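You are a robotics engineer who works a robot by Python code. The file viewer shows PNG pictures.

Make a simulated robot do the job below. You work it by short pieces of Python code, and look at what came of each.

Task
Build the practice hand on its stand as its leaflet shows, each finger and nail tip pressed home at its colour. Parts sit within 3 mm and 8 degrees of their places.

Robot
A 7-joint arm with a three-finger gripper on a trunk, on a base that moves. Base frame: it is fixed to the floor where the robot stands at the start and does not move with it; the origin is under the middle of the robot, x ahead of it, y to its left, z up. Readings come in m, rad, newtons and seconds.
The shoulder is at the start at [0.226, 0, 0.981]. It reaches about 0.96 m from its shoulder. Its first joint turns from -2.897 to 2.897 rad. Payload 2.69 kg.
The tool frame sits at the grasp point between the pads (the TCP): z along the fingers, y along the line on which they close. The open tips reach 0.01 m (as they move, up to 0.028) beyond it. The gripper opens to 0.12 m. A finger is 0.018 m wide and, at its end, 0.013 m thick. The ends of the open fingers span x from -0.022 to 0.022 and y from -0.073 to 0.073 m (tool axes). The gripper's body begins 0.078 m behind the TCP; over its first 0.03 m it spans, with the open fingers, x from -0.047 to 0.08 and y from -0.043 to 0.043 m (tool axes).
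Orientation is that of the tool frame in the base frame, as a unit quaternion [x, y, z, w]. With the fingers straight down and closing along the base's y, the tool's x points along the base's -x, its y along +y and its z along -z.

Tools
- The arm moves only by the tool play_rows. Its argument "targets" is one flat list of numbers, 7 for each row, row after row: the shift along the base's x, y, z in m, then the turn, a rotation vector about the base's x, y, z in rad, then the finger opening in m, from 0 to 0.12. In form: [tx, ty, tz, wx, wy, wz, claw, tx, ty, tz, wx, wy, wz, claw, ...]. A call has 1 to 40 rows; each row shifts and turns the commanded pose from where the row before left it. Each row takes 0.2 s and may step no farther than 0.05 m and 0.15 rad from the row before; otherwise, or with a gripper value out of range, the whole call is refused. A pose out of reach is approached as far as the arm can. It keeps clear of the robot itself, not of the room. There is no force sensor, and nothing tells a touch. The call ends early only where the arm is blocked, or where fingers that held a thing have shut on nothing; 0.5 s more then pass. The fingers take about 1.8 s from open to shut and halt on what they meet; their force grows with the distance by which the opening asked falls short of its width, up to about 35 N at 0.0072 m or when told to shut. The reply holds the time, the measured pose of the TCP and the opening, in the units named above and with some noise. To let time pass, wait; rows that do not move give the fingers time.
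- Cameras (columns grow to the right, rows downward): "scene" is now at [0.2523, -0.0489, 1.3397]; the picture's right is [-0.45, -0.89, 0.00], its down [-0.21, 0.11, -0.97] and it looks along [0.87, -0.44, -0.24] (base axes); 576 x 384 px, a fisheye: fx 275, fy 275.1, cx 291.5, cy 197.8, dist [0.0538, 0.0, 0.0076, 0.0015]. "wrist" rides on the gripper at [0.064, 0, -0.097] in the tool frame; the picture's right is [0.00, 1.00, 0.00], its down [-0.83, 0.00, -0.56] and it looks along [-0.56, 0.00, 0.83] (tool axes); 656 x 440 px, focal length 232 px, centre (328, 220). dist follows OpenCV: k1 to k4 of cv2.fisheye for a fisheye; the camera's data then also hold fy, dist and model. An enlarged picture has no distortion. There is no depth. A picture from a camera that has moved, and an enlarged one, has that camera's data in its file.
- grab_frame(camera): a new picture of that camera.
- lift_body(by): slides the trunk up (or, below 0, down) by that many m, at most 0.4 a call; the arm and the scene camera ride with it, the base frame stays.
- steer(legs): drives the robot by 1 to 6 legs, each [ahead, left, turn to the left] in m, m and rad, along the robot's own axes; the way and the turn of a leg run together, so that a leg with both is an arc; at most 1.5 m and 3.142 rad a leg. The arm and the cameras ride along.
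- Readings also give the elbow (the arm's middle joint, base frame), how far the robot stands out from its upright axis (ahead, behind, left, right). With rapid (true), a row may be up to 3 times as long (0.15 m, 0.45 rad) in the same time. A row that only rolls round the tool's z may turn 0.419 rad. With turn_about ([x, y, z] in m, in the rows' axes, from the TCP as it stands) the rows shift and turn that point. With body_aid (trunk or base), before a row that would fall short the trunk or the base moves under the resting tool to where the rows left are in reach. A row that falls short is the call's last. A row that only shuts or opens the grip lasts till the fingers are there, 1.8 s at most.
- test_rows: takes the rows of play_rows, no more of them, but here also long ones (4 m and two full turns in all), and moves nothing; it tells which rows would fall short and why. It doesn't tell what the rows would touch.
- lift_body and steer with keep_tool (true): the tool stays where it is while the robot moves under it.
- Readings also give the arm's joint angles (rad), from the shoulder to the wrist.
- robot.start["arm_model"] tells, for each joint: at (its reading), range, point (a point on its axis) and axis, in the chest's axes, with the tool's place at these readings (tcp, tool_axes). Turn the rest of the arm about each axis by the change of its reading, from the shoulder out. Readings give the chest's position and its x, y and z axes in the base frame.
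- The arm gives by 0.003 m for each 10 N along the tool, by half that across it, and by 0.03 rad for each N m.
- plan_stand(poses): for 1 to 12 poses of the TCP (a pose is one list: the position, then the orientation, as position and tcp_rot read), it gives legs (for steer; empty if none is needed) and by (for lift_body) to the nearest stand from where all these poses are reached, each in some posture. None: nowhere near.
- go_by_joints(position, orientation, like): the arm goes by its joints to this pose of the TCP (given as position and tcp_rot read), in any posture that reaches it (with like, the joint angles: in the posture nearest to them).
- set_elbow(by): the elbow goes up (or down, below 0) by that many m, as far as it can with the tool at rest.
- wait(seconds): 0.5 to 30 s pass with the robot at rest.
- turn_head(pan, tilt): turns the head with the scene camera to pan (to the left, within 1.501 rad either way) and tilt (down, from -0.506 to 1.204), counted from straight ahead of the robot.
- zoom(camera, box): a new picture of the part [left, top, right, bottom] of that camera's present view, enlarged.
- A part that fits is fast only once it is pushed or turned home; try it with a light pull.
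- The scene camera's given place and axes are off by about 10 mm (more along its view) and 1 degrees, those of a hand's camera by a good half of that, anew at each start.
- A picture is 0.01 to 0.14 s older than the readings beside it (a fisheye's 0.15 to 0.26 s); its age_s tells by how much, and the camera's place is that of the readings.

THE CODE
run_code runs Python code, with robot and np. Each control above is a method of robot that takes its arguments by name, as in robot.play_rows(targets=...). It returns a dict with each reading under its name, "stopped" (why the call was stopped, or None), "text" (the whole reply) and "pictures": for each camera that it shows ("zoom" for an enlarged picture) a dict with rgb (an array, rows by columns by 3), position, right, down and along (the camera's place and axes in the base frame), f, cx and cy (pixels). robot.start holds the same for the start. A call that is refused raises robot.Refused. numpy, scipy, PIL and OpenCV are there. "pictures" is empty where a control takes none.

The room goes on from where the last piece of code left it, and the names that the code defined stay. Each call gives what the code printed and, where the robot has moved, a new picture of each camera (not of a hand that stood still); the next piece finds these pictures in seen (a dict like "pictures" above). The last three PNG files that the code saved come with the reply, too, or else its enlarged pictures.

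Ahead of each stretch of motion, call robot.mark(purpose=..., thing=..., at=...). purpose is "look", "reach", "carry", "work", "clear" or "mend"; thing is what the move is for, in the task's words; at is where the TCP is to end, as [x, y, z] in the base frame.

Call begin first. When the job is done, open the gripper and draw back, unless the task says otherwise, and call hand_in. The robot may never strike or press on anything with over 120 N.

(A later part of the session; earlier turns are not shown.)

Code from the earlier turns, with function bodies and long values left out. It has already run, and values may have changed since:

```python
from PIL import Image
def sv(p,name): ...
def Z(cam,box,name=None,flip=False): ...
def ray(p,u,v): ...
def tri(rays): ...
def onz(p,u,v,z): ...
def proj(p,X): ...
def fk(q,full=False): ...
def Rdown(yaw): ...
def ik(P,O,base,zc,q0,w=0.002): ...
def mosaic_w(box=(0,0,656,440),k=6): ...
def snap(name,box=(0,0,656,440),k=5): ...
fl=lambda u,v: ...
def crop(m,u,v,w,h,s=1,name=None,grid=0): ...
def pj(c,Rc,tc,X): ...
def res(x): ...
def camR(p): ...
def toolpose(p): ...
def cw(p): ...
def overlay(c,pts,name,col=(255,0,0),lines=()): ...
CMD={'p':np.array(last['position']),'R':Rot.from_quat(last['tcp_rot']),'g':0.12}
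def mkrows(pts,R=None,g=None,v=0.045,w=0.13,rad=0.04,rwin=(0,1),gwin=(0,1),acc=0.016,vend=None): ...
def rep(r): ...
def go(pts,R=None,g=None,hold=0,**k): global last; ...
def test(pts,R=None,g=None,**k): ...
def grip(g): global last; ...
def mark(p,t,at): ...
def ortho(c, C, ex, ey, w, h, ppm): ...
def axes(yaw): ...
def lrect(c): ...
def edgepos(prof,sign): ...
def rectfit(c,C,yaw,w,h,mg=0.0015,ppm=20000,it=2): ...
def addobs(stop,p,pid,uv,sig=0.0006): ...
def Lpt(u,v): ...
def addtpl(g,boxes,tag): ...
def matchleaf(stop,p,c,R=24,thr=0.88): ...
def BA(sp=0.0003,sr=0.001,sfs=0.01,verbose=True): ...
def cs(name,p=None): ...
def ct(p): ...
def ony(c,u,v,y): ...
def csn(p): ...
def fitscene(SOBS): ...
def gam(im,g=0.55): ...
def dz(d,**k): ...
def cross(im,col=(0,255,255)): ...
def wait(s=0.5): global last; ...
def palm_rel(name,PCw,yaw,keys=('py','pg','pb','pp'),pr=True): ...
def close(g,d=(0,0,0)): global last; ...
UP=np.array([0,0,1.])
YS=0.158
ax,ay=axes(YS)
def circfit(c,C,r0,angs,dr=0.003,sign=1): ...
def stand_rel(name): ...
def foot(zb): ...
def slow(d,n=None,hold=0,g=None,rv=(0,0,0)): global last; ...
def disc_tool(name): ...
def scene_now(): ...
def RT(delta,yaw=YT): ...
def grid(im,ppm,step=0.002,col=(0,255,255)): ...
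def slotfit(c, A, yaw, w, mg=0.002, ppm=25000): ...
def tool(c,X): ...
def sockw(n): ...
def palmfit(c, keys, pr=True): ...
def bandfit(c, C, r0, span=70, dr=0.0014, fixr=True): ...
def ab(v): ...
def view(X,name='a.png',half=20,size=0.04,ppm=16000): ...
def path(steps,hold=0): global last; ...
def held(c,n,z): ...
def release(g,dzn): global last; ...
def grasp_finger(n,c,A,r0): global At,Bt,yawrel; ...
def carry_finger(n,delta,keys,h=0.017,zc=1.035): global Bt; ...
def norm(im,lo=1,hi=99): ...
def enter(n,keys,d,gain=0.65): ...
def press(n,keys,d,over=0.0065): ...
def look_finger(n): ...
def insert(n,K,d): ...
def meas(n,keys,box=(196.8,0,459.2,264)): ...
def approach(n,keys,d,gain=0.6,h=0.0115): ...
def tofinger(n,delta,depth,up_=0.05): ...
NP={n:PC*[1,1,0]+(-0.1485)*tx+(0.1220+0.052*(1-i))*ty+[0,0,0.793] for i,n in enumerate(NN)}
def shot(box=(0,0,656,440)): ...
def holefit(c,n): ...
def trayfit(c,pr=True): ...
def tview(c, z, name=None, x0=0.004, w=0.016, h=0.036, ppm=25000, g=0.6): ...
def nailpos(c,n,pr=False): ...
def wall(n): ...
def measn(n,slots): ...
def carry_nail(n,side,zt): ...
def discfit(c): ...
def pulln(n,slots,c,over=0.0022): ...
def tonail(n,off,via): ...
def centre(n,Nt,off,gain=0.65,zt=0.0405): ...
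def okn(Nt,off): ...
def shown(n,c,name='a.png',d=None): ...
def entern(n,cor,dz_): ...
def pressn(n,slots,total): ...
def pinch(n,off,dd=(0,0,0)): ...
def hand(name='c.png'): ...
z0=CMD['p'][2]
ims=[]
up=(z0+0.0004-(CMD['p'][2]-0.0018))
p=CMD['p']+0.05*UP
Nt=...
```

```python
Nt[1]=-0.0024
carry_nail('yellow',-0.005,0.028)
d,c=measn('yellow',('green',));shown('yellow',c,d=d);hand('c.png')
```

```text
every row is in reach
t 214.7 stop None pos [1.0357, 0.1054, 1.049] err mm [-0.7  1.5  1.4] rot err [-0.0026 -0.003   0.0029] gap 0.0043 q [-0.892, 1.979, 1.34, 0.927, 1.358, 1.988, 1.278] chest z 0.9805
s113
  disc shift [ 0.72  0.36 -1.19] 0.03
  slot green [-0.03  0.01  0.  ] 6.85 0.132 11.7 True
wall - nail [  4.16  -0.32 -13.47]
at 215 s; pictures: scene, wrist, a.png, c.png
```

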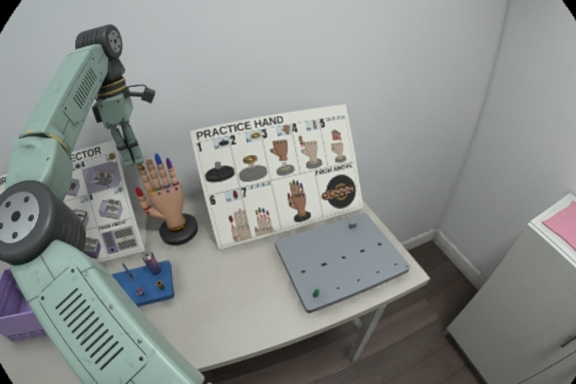

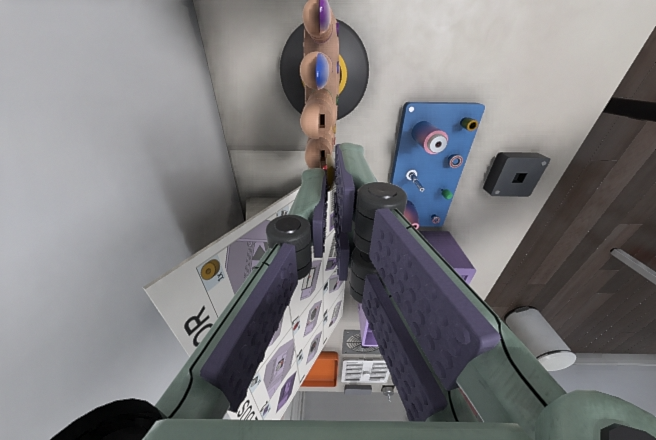

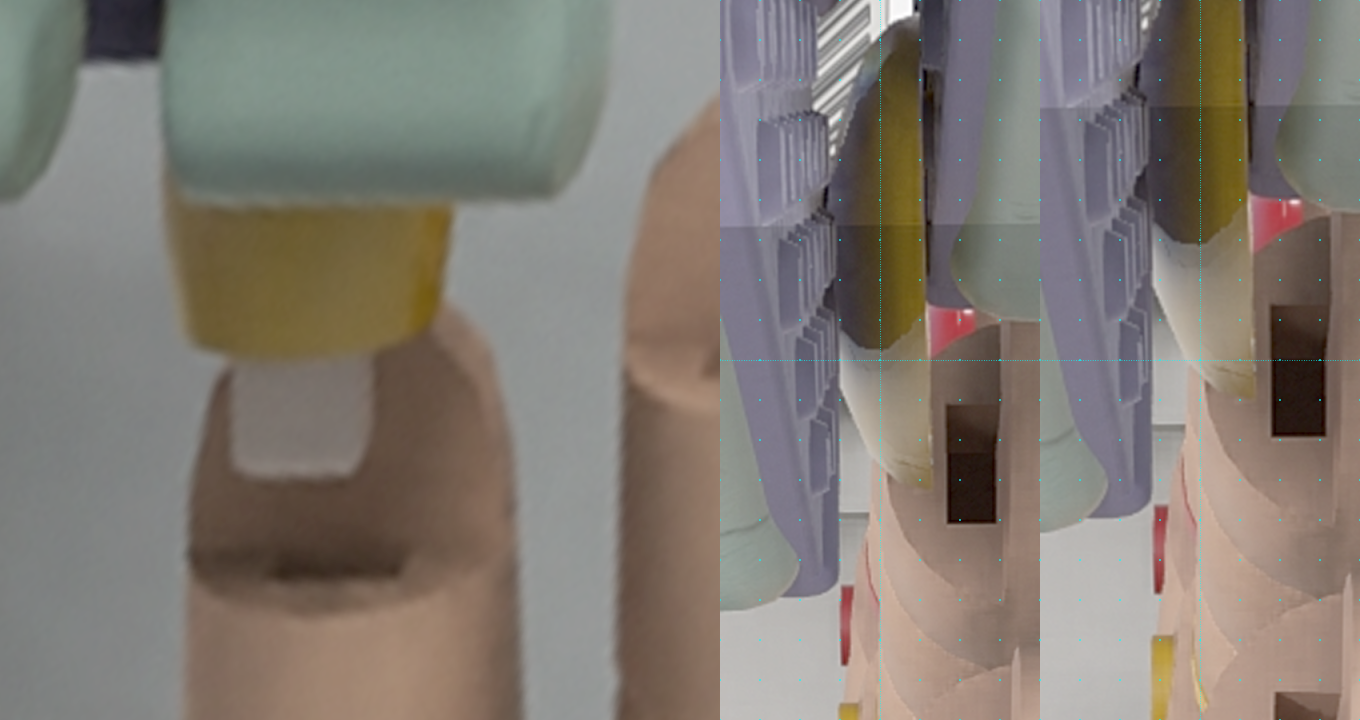

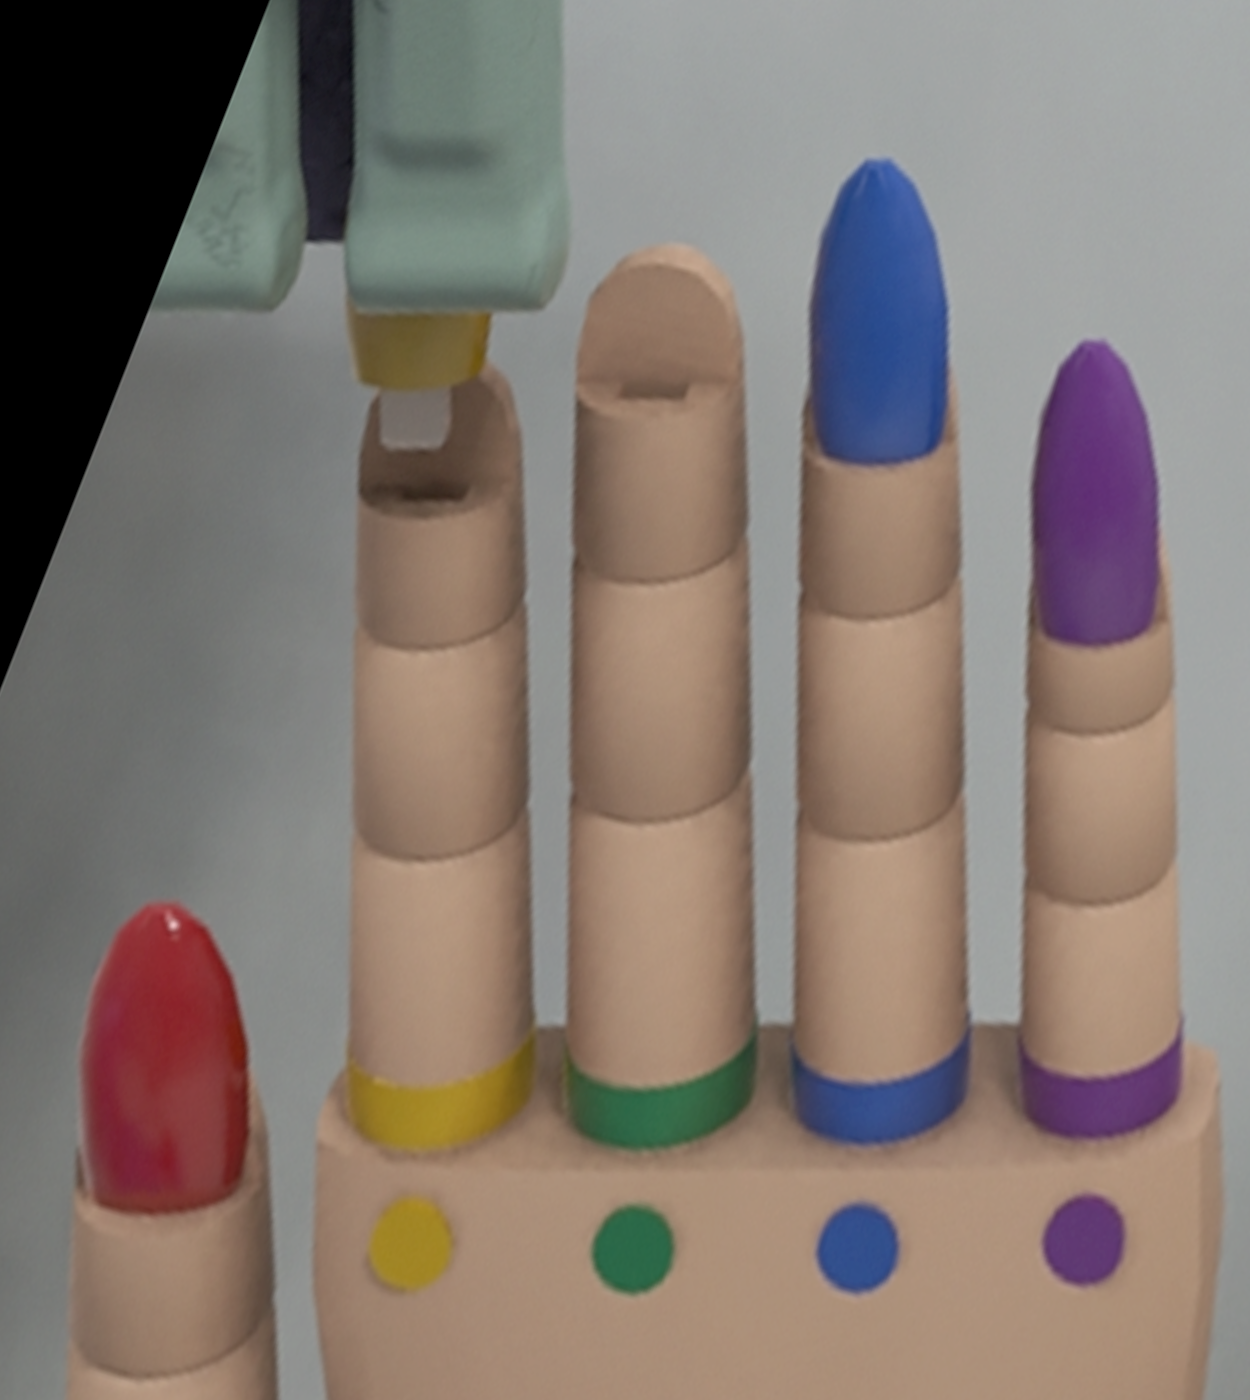

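```python
slow((0.00416-0.0005)*ax-0.0002*ay-0.0045*UP,4,hold=2)
d,c=measn('yellow',('green',));shown('yellow',c,d=d)
```

```text
t 216.0 stop None pos [1.038, 0.1039, 1.0445] err mm [-2.1 -0.3  1.4] rot err [-0.0041 -0.0017  0.0029] gap 0.0043 q [-0.887, 1.972, 1.346, 0.927, 1.361, 1.981, 1.276] chest z 0.9805
s114
  disc shift [-0.57  0.73 -0.37] 0.028
  slot green [ 0.04 -0.34  0.  ] 6.85 0.133 8.0 True
wall - nail [ 1.59  0.74 -8.69]
at 216 s; pictures: scene, wrist, a.png
```

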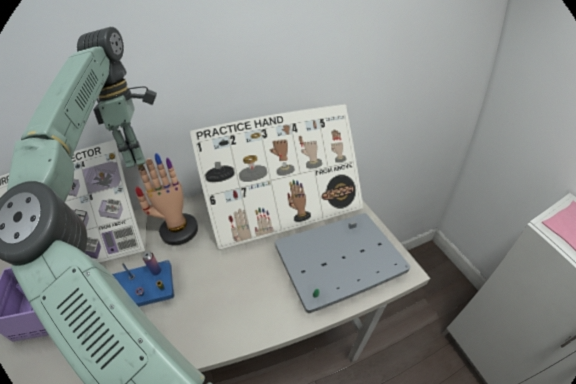

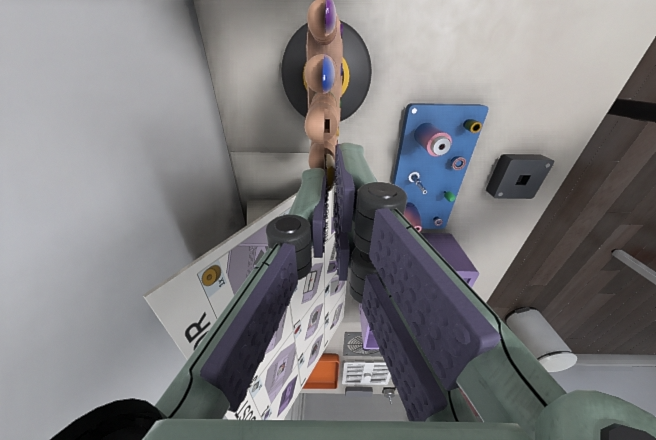

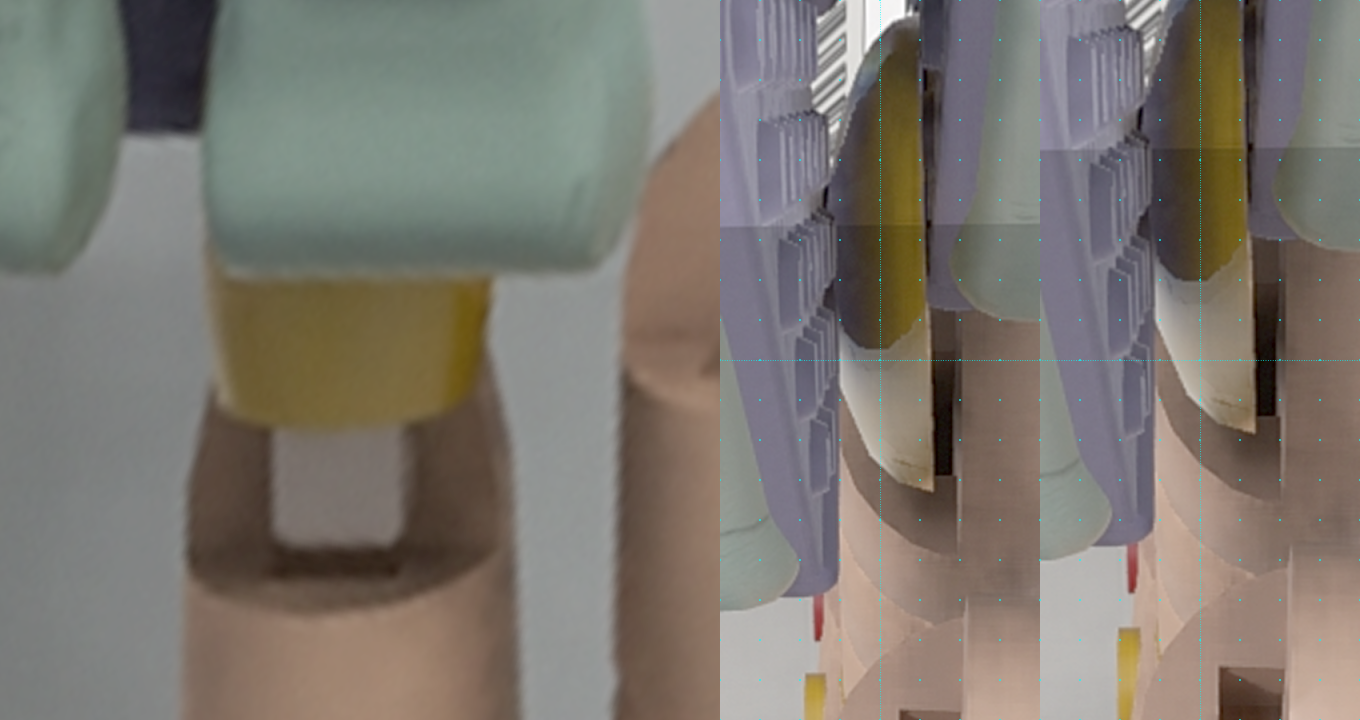

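```python
seat=CMD['p'][2]+d[2];print(seat)
entern('yellow',0.0014*ax+0.00035*ay,d[2])
d,c=measn('yellow',('green',));shown('yellow',c,d=d)
```

```text
1.034453050042425
t 217.3 stop None pos [1.0392, 0.1045, 1.0389] err mm [-2.2 -0.3  0.9] rot err [-0.0041 -0.0017  0.0029] gap 0.0043 q [-0.887, 1.965, 1.349, 0.929, 1.365, 1.974, 1.279] chest z 0.9807
s115
  disc shift [ 0.04  0.63 -0.85] 0.028
  slot green [ 0.32 -0.13  0.  ] 6.88 0.138 11.5 True
wall - nail [ 0.29 -0.1  -4.3 ]
at 217 s; pictures: scene, wrist, a.png
```

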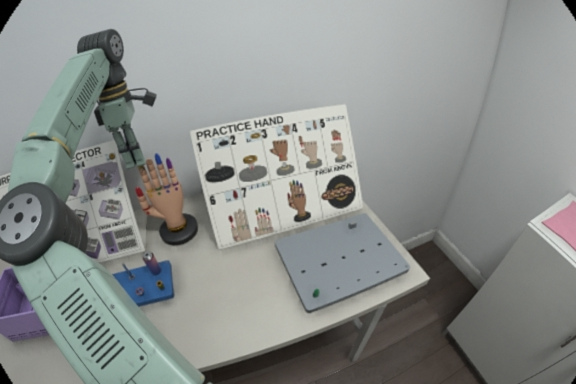

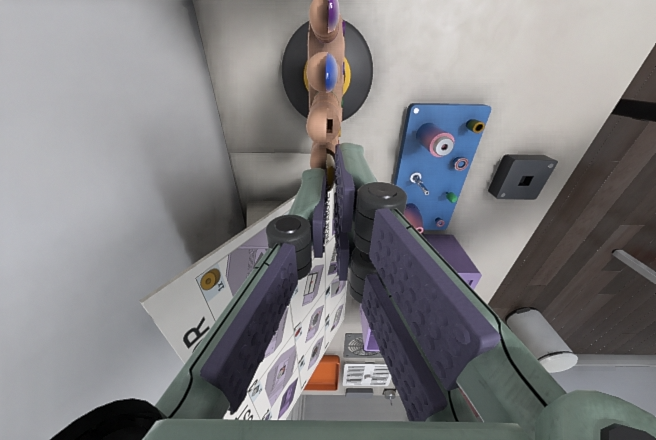

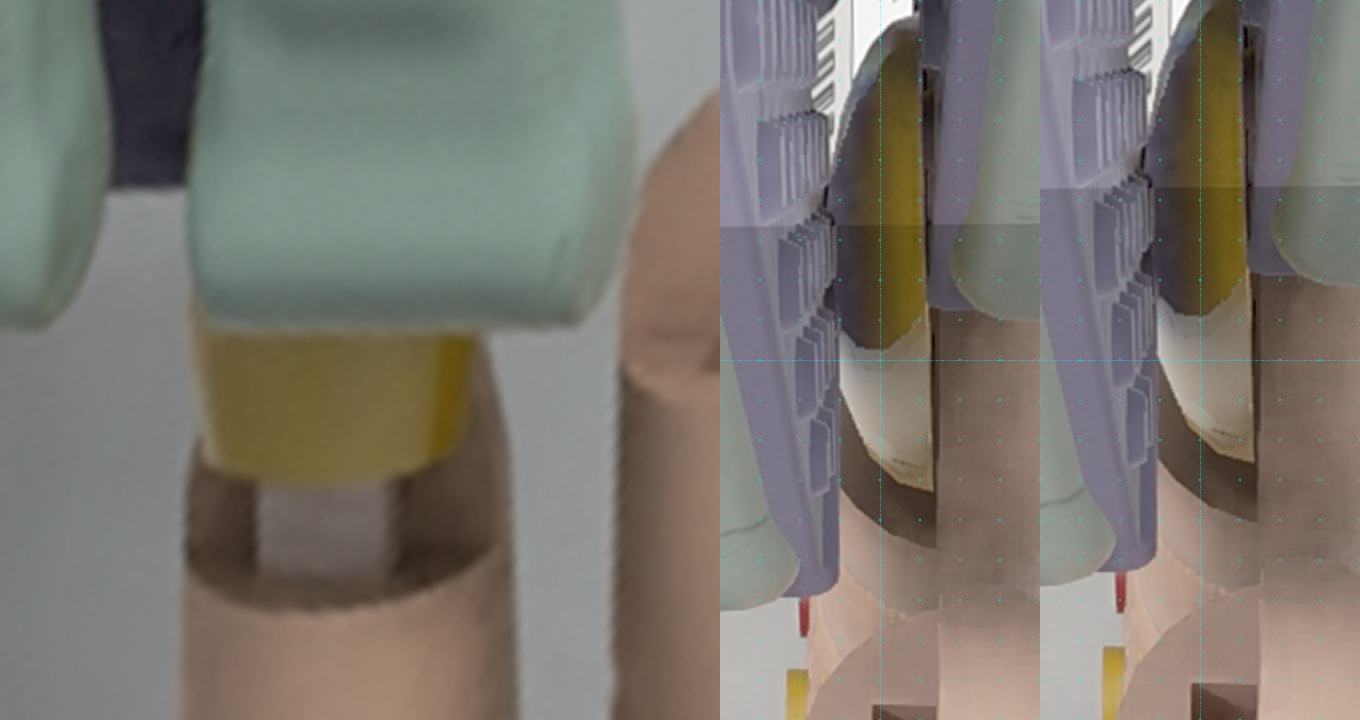

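```python
slow(0.0003*ax-0.0004*ay+[0,0,seat-0.0074-CMD['p'][2]],6,hold=3)
d,c=measn('yellow',('green',));shown('yellow',c,d=d)
ims=[view(wall('yellow')+0.002*UP,None,size=0.022,ppm=20000)]
```

```text
t 219.2 stop None pos [1.0385, 0.1055, 1.0342] err mm [-3.3  1.1  7.1] rot err [-0.0011 -0.0043  0.0042] gap 0.0043 q [-0.899, 1.957, 1.347, 0.955, 1.365, 1.962, 1.265] chest z 0.9813
s116
  disc shift [0.78 0.51 0.71] 0.031
  slot green [-0.53  0.34  0.  ] 6.86 0.134 8.9 True
wall - nail [0.34 0.34 0.77]
at 219 s; pictures: scene, wrist, a.png
```

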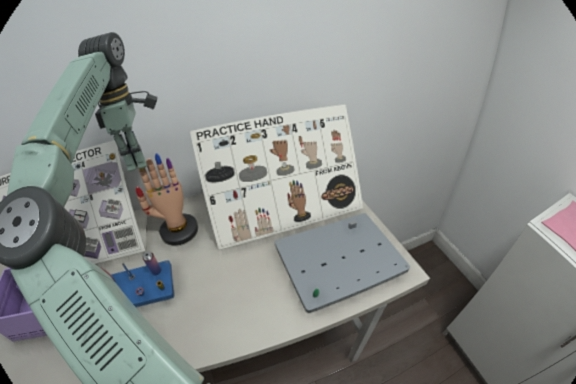

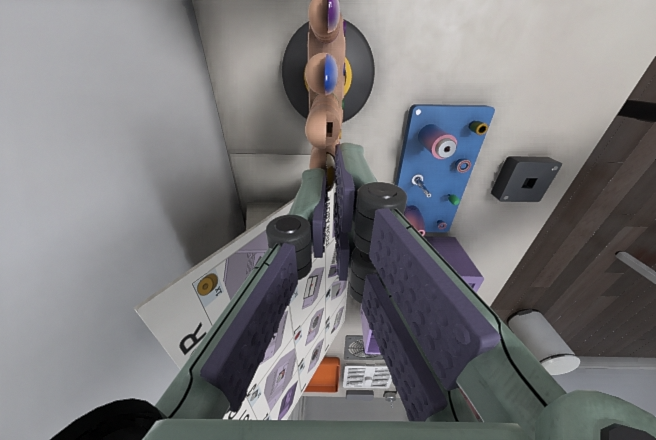

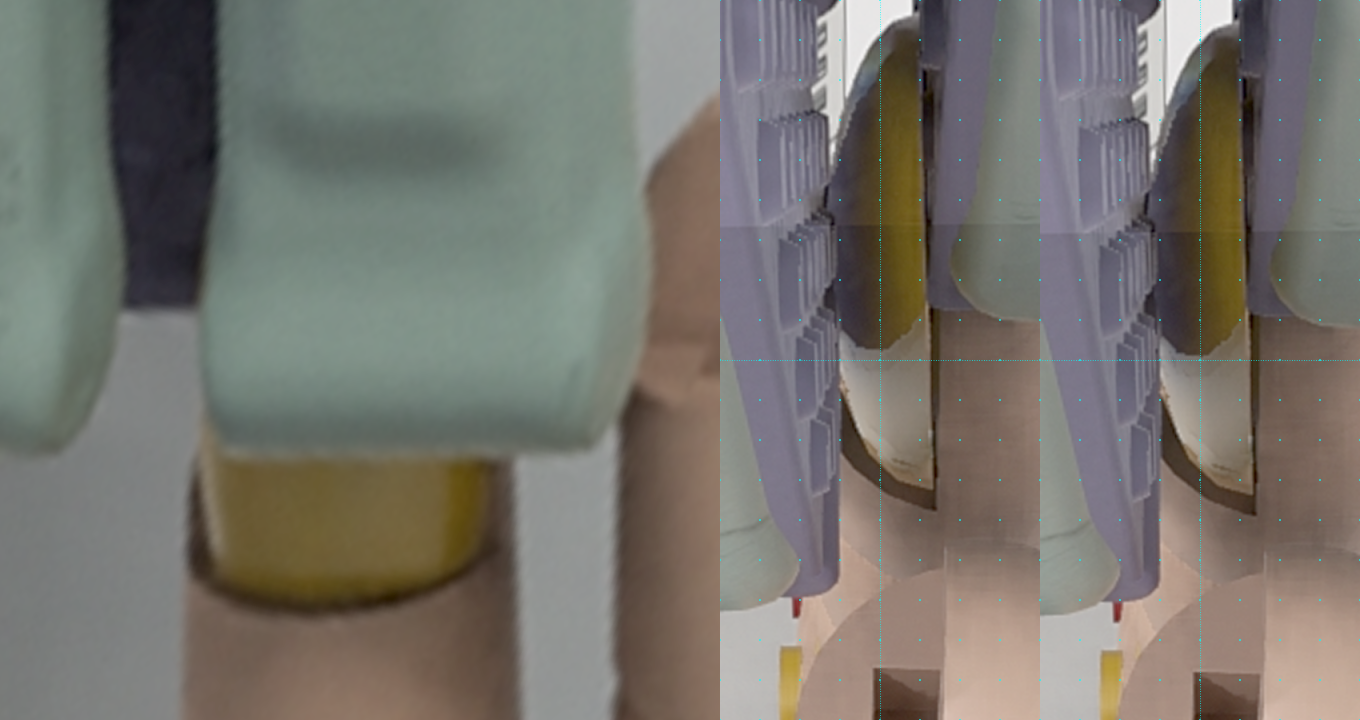

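```python
slow(-0.0002*ax+[0,0,seat+0.0003-CMD['p'][2]],4,hold=3)
d,c=measn('yellow',('green',))
ims.append(view(wall('yellow')+0.002*UP,None,size=0.022,ppm=20000));Image.fromarray(np.hstack(ims)).save('a.png')
```

```text
t 220.7 stop None pos [1.0394, 0.1046, 1.0354] err mm [-2.2  0.2  0.6] rot err [-0.0002  0.0028  0.0057] gap 0.0043 q [-0.892, 1.96, 1.351, 0.942, 1.365, 1.969, 1.271] chest z 0.9797
s117
  disc shift [ 0.8  -0.03 -1.58] 0.028
  slot green [0.18 0.29 0.  ] 6.86 0.138 7.1 True
wall - nail [0.23 0.3  0.63]
at 221 s; pictures: scene, wrist, a.png
```

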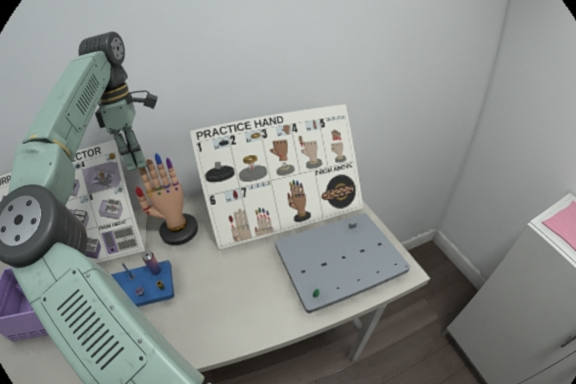

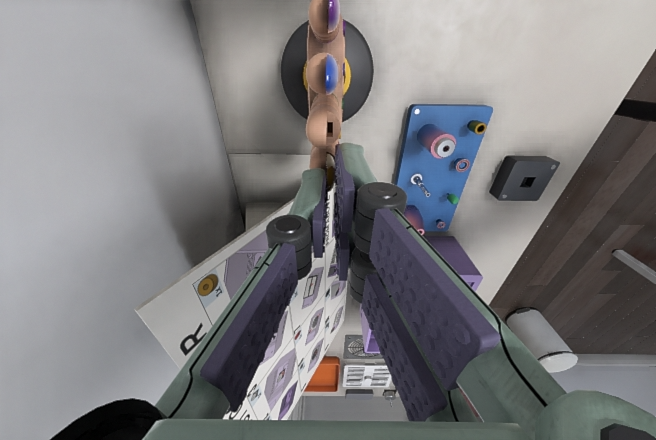

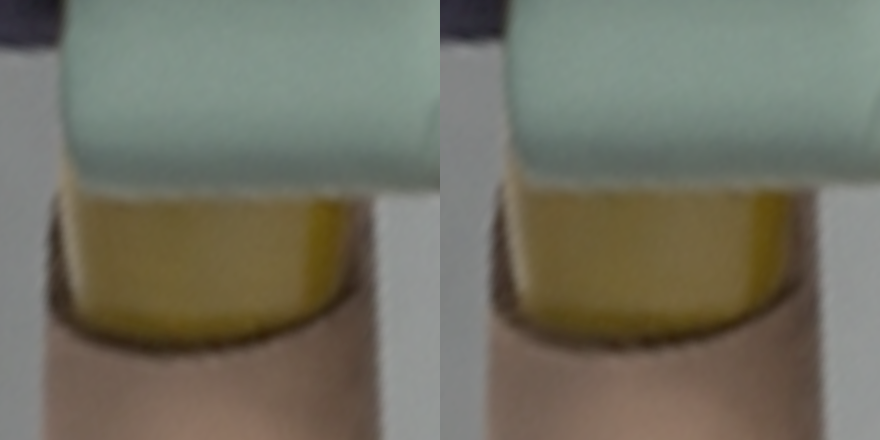

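```python
def prev(n,off,via):
    R=RT(0);G=NP[n]+0.0006*UP-R.as_matrix()@[off,-0.0023,0.0403]+[-0.0002,-0.0005,0]
    rows=mkrows(via+[[G[0],G[1],0.92],G],R,0.015,rad=0.035,rwin=(0.2,0.8),gwin=(0.25,1),acc=0.014)[0]
    r=np.array(rows).reshape(-1,7);P=np.cumsum(r[:,:3],0)
    for q,w in list(zip(P,np.cumsum(r[:,5])))[:9]:print(ab(q).round(1),round(w,3))
    print(robot.test_rows(targets=rows)['text'])
p=CMD['p']+0.04*UP
prev('green',0.0055,[p,p-0.09*ax])
```

```text
[0.  0.  9.3] 0.0
[-3.8  0.  30.9] 0.0
[-37.2  -0.   40. ] 0.0
[-79.3  -3.7  38.1] 0.0
[-111.3  -27.5   25.8] 0.0
[-135.4  -58.7    9.7] 0.0
[-159.4  -89.8   -6.3] 0.0
[-183.5 -121.   -22.4] 0.0
[-207.6 -152.1  -38.5] 0.0
every row is in reach
at 221 s; pictures: scene, wrist
```

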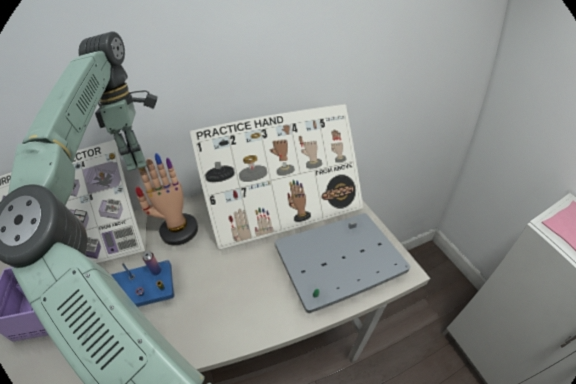

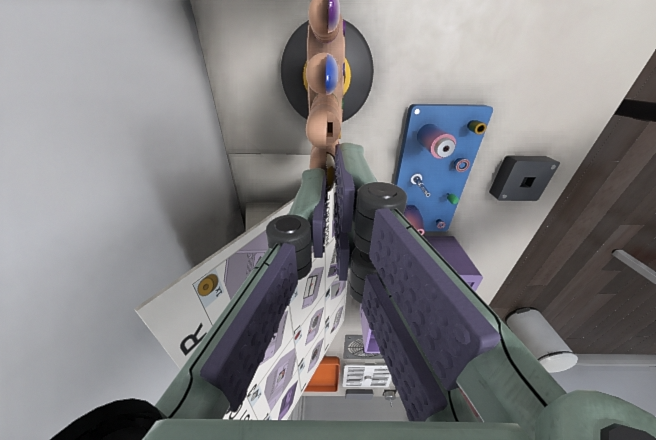

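```python
mark('clear','yellow nail tip',CMD['p']+0.042*UP)
release(0.016,-0.0005)
p=CMD['p']+0.042*UP
Nt,c=tonail('green',0.0055,[p,p-0.09*ax]);print(Nt,okn(Nt,0.0055))
```

```text
t 221.5 stop None pos [1.0397, 0.1032, 1.0347] err mm [-1.9 -1.2  0.4] rot err [-0.0002  0.0028  0.0057] gap 0.0159 q [-0.888, 1.96, 1.351, 0.941, 1.365, 1.969, 1.271] chest z 0.9797
t 225.4 stop None pos [0.7701, -0.2416, 0.8331] err mm [-0.8  0.9 -0.8] rot err [-0.0002  0.0028  0.0057] gap 0.0159 q [-0.85, 1.827, 1.379, 2.386, 1.255, 1.513, -0.145] chest z 0.9793
s118
  hole blue [ 0.41 -0.17  0.  ] 9.31 7.43 5.9 True
  hole red [ 0.44 -0.78  0.  ] 12.82 7.45 7.2 True
tray shift [-0.38 -0.75  1.42] [-0.4 -0.2  0.3  0.1  1.8]
nail in tool [ 5.72 -3.49 38.26]
[ 0.0057 -0.0035  0.0383] False
at 225 s; pictures: scene, wrist, a.png
```

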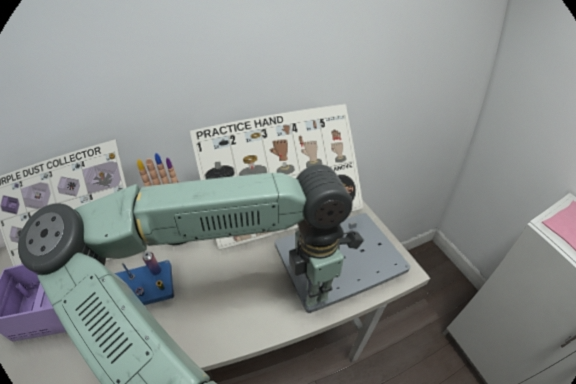

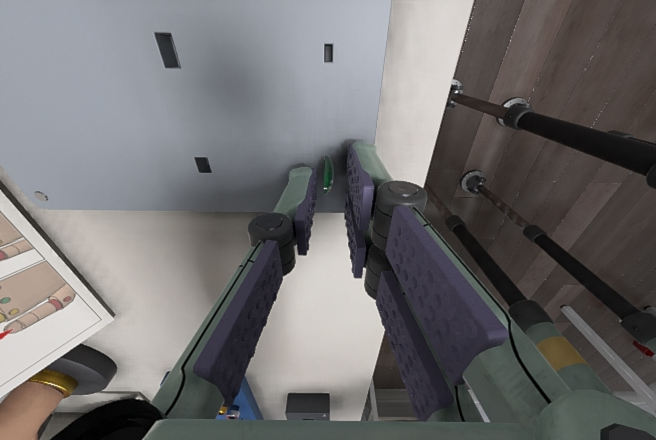

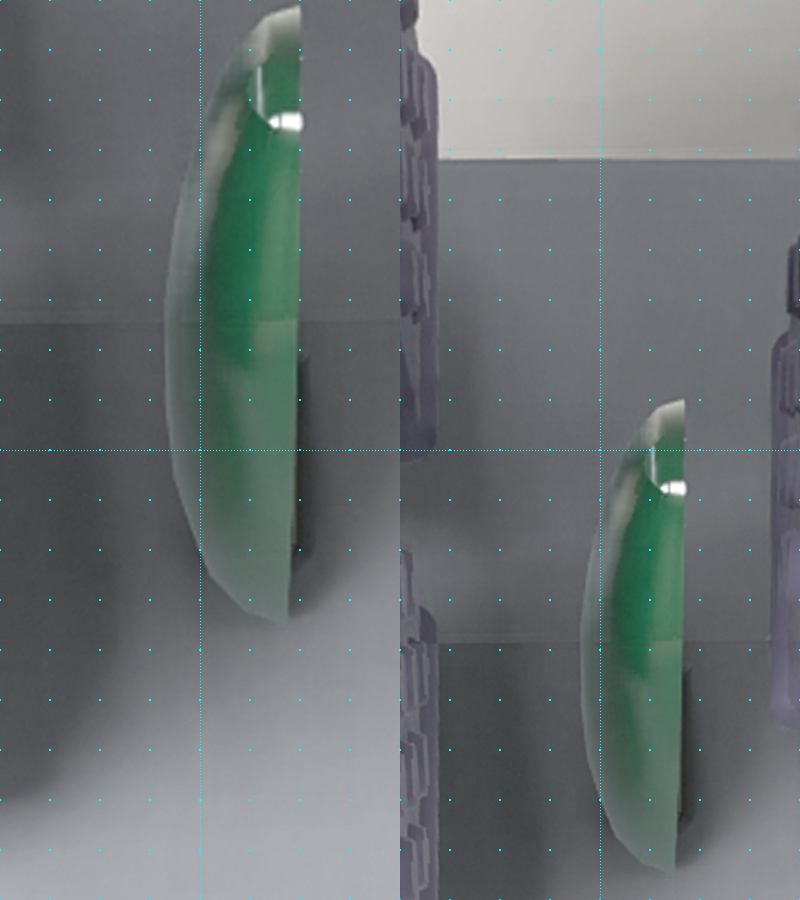

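```python
Nt,c=centre('green',Nt,0.0055,0.72,zt=0.0407);print(Nt,okn(Nt,0.0055))
if okn(Nt,0.0055):
    Nt,c=pinch('green',0.0055);print(Nt)
```

```text
t 226.1 stop None pos [0.7711, -0.2432, 0.8365] err mm [-0.7 -0.8  0.4] rot err [-0.0002  0.0028  0.0057] gap 0.012 q [-0.848, 1.829, 1.372, 2.381, 1.248, 1.517, -0.141] chest z 0.9793
s119
tray shift [0.57 0.48 0.69] [-0.8  0.1  0.6 -0.1  0.9]
nail in tool [ 5.19 -2.68 40.89]
[ 0.0052 -0.0027  0.0409] True
t 227.1 stop None pos [0.7711, -0.2432, 0.8364] err mm [-0.7 -0.8  0.3] rot err [-0.0002  0.0028  0.0057] gap 0.0042 q [-0.848, 1.829, 1.372, 2.381, 1.248, 1.517, -0.141] chest z 0.9793
s120
tray shift [0.57 0.48 0.74] [-0.8  0.1  0.6 -0.1  0.9]
nail in tool [ 5.21 -2.68 40.85]
[ 0.0052 -0.0027  0.0408]
at 227 s; pictures: scene, wrist, b.png
```

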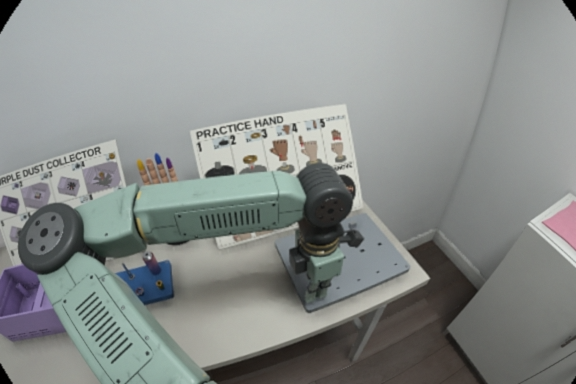

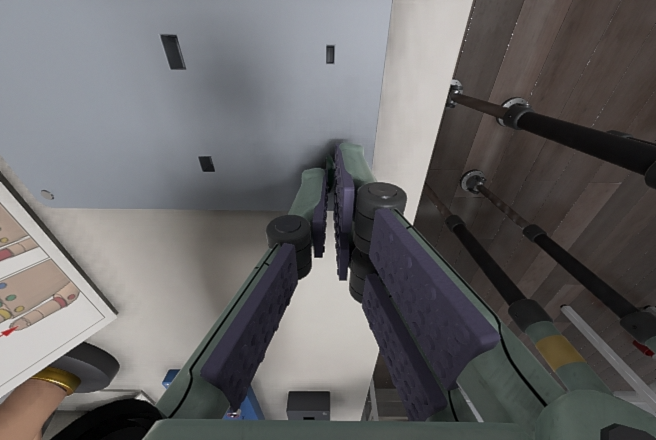

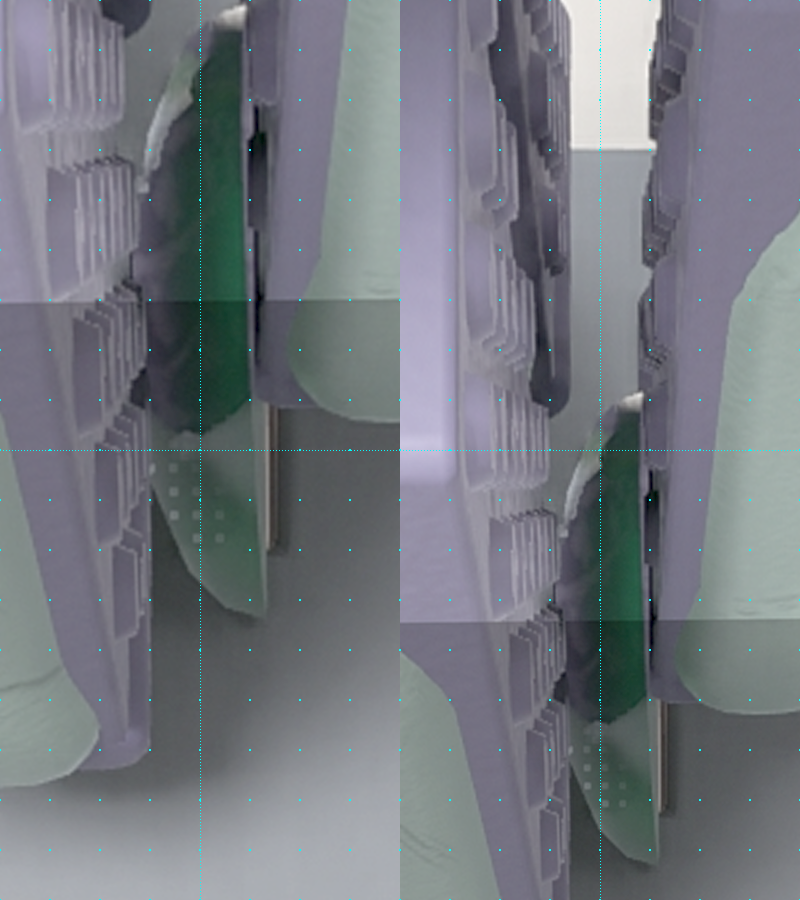

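```python
Nt[1]=-0.0025
n='green';zt=0.024;side=-0.003
R=RT(0,YS+0.002);S=wall(n)+[0.0003,-0.0002,0]-R.as_matrix()@Nt;p=CMD['p'].copy();Hh=S-0.0022*ax
pts=[[p[0],p[1],0.93],[0.93,-0.0,S[2]+zt+0.005],Hh-0.04*ax+side*ay+zt*UP,Hh+zt*UP,Hh+0.012*UP]
rows=mkrows(pts,R,rad=0.05,acc=0.011)[0]
P=p+np.cumsum(np.array(rows).reshape(-1,7)[:,:3],0)
for q in P[-6:]:print(ab(q-S).round(1))
tt=robot.test_rows(targets=rows)['text'];print(tt,S)
if tt.startswith('every row'):
    mark('carry','green nail tip',S);go(pts,R,rad=0.05,acc=0.011,hold=2)
    d,c=measn('green',());shown('green',c,d=d);hand('c.png')
```

```text
[-109.8  -53.4   25.4]
[-76.7 -28.1  26.1]
[-44.5  -8.6  24.5]
[-18.3  -1.2  23.9]
[-2.4 -0.  19.1]
[-2.2  0.  12. ]
every row is in reach [1.0429 0.0815 1.0465]
t 231.1 stop None pos [1.04, 0.0831, 1.0592] err mm [-0.8  2.   0.7] rot err [-0.0002  0.0028  0.0057] gap 0.0042 q [-0.846, 1.991, 1.33, 0.911, 1.36, 2.009, 1.244] chest z 0.9801
s121
  disc shift [ 0.9  -0.08 -1.17] 0.028
wall - nail [  3.09  -0.73 -12.99]
at 231 s; pictures: scene, wrist, a.png, c.png
```

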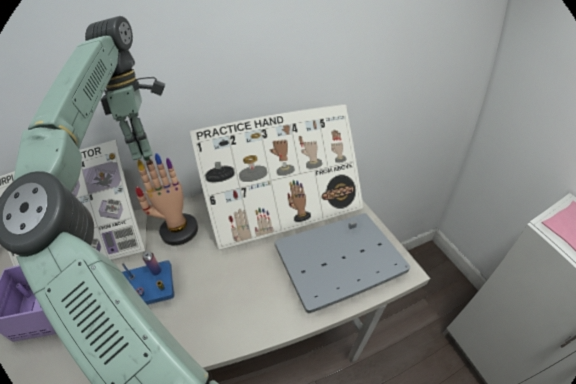

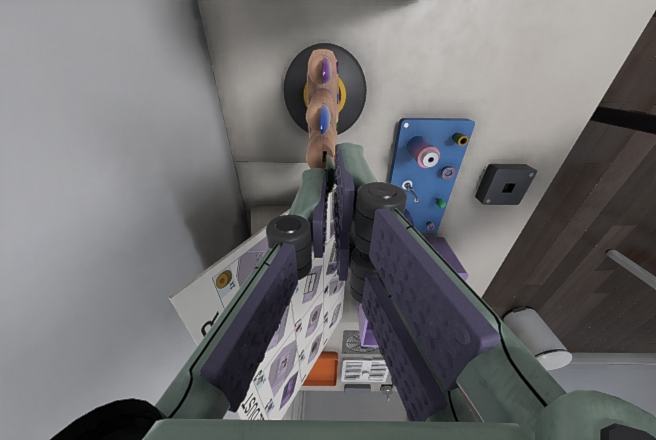

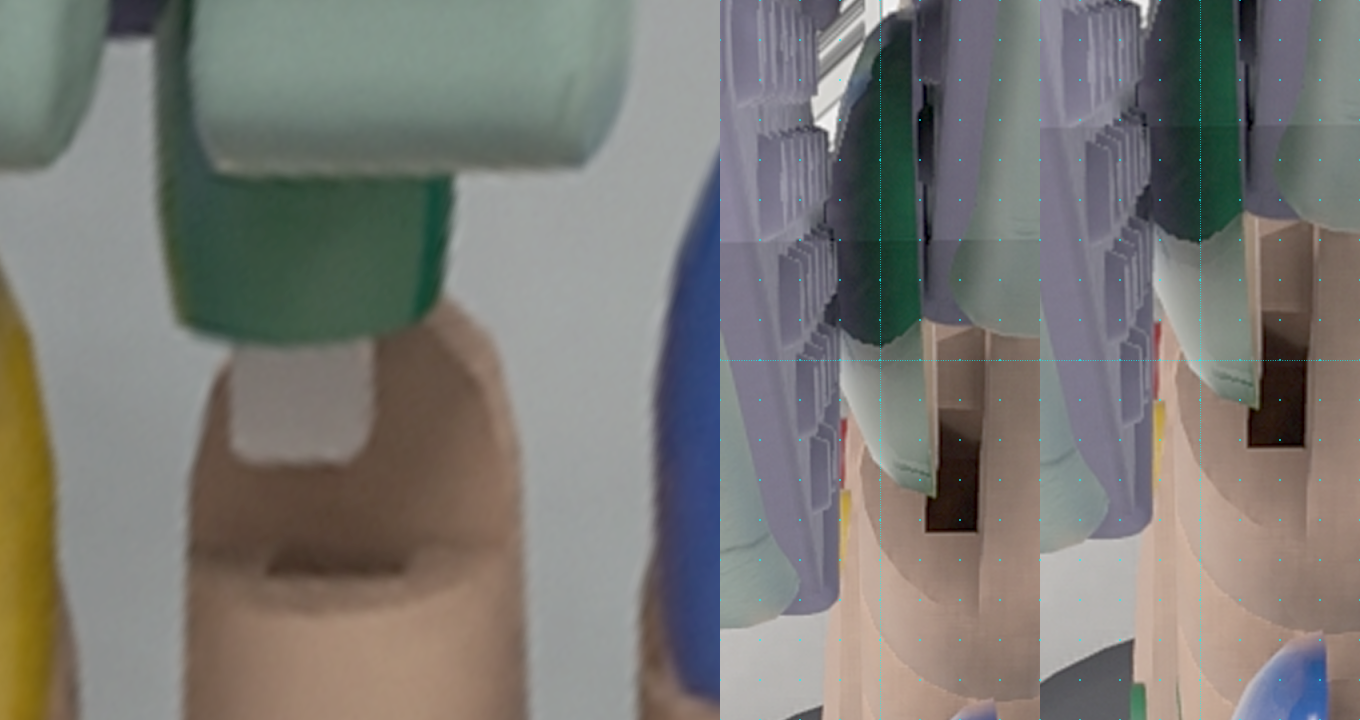

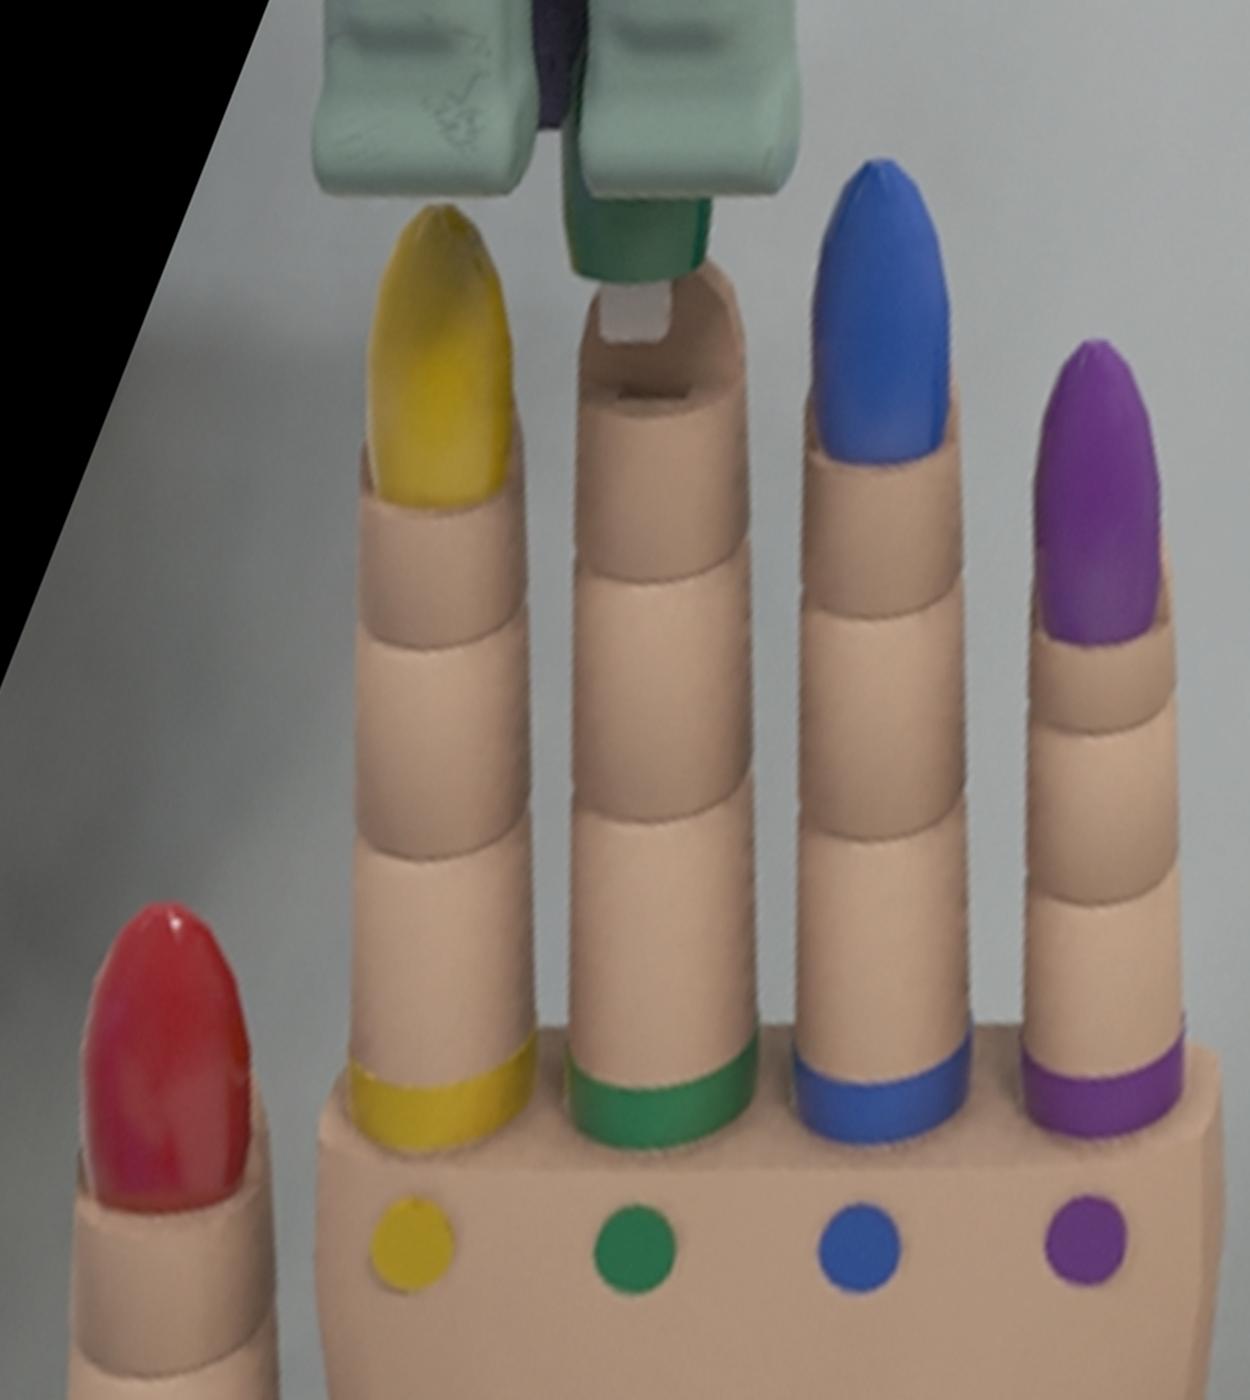

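```python
ref=hand('c0.png')
slow(0.0024*ax-0.0007*ay-0.0042*UP,4,hold=2)
d,c=measn('green',());shown('green',c,d=d)
```

```text
t 232.3 stop None pos [1.0422, 0.0814, 1.0541] err mm [-1.   0.6 -0.2] rot err [-0.0002  0.0028  0.0057] gap 0.0042 q [-0.845, 1.984, 1.333, 0.916, 1.363, 2.002, 1.239] chest z 0.9801
s122
  disc shift [ 0.16  1.69 -1.94] 0.028
wall - nail [ 0.89  1.16 -8.34]
at 232 s; pictures: scene, wrist, c0.png, a.png
```

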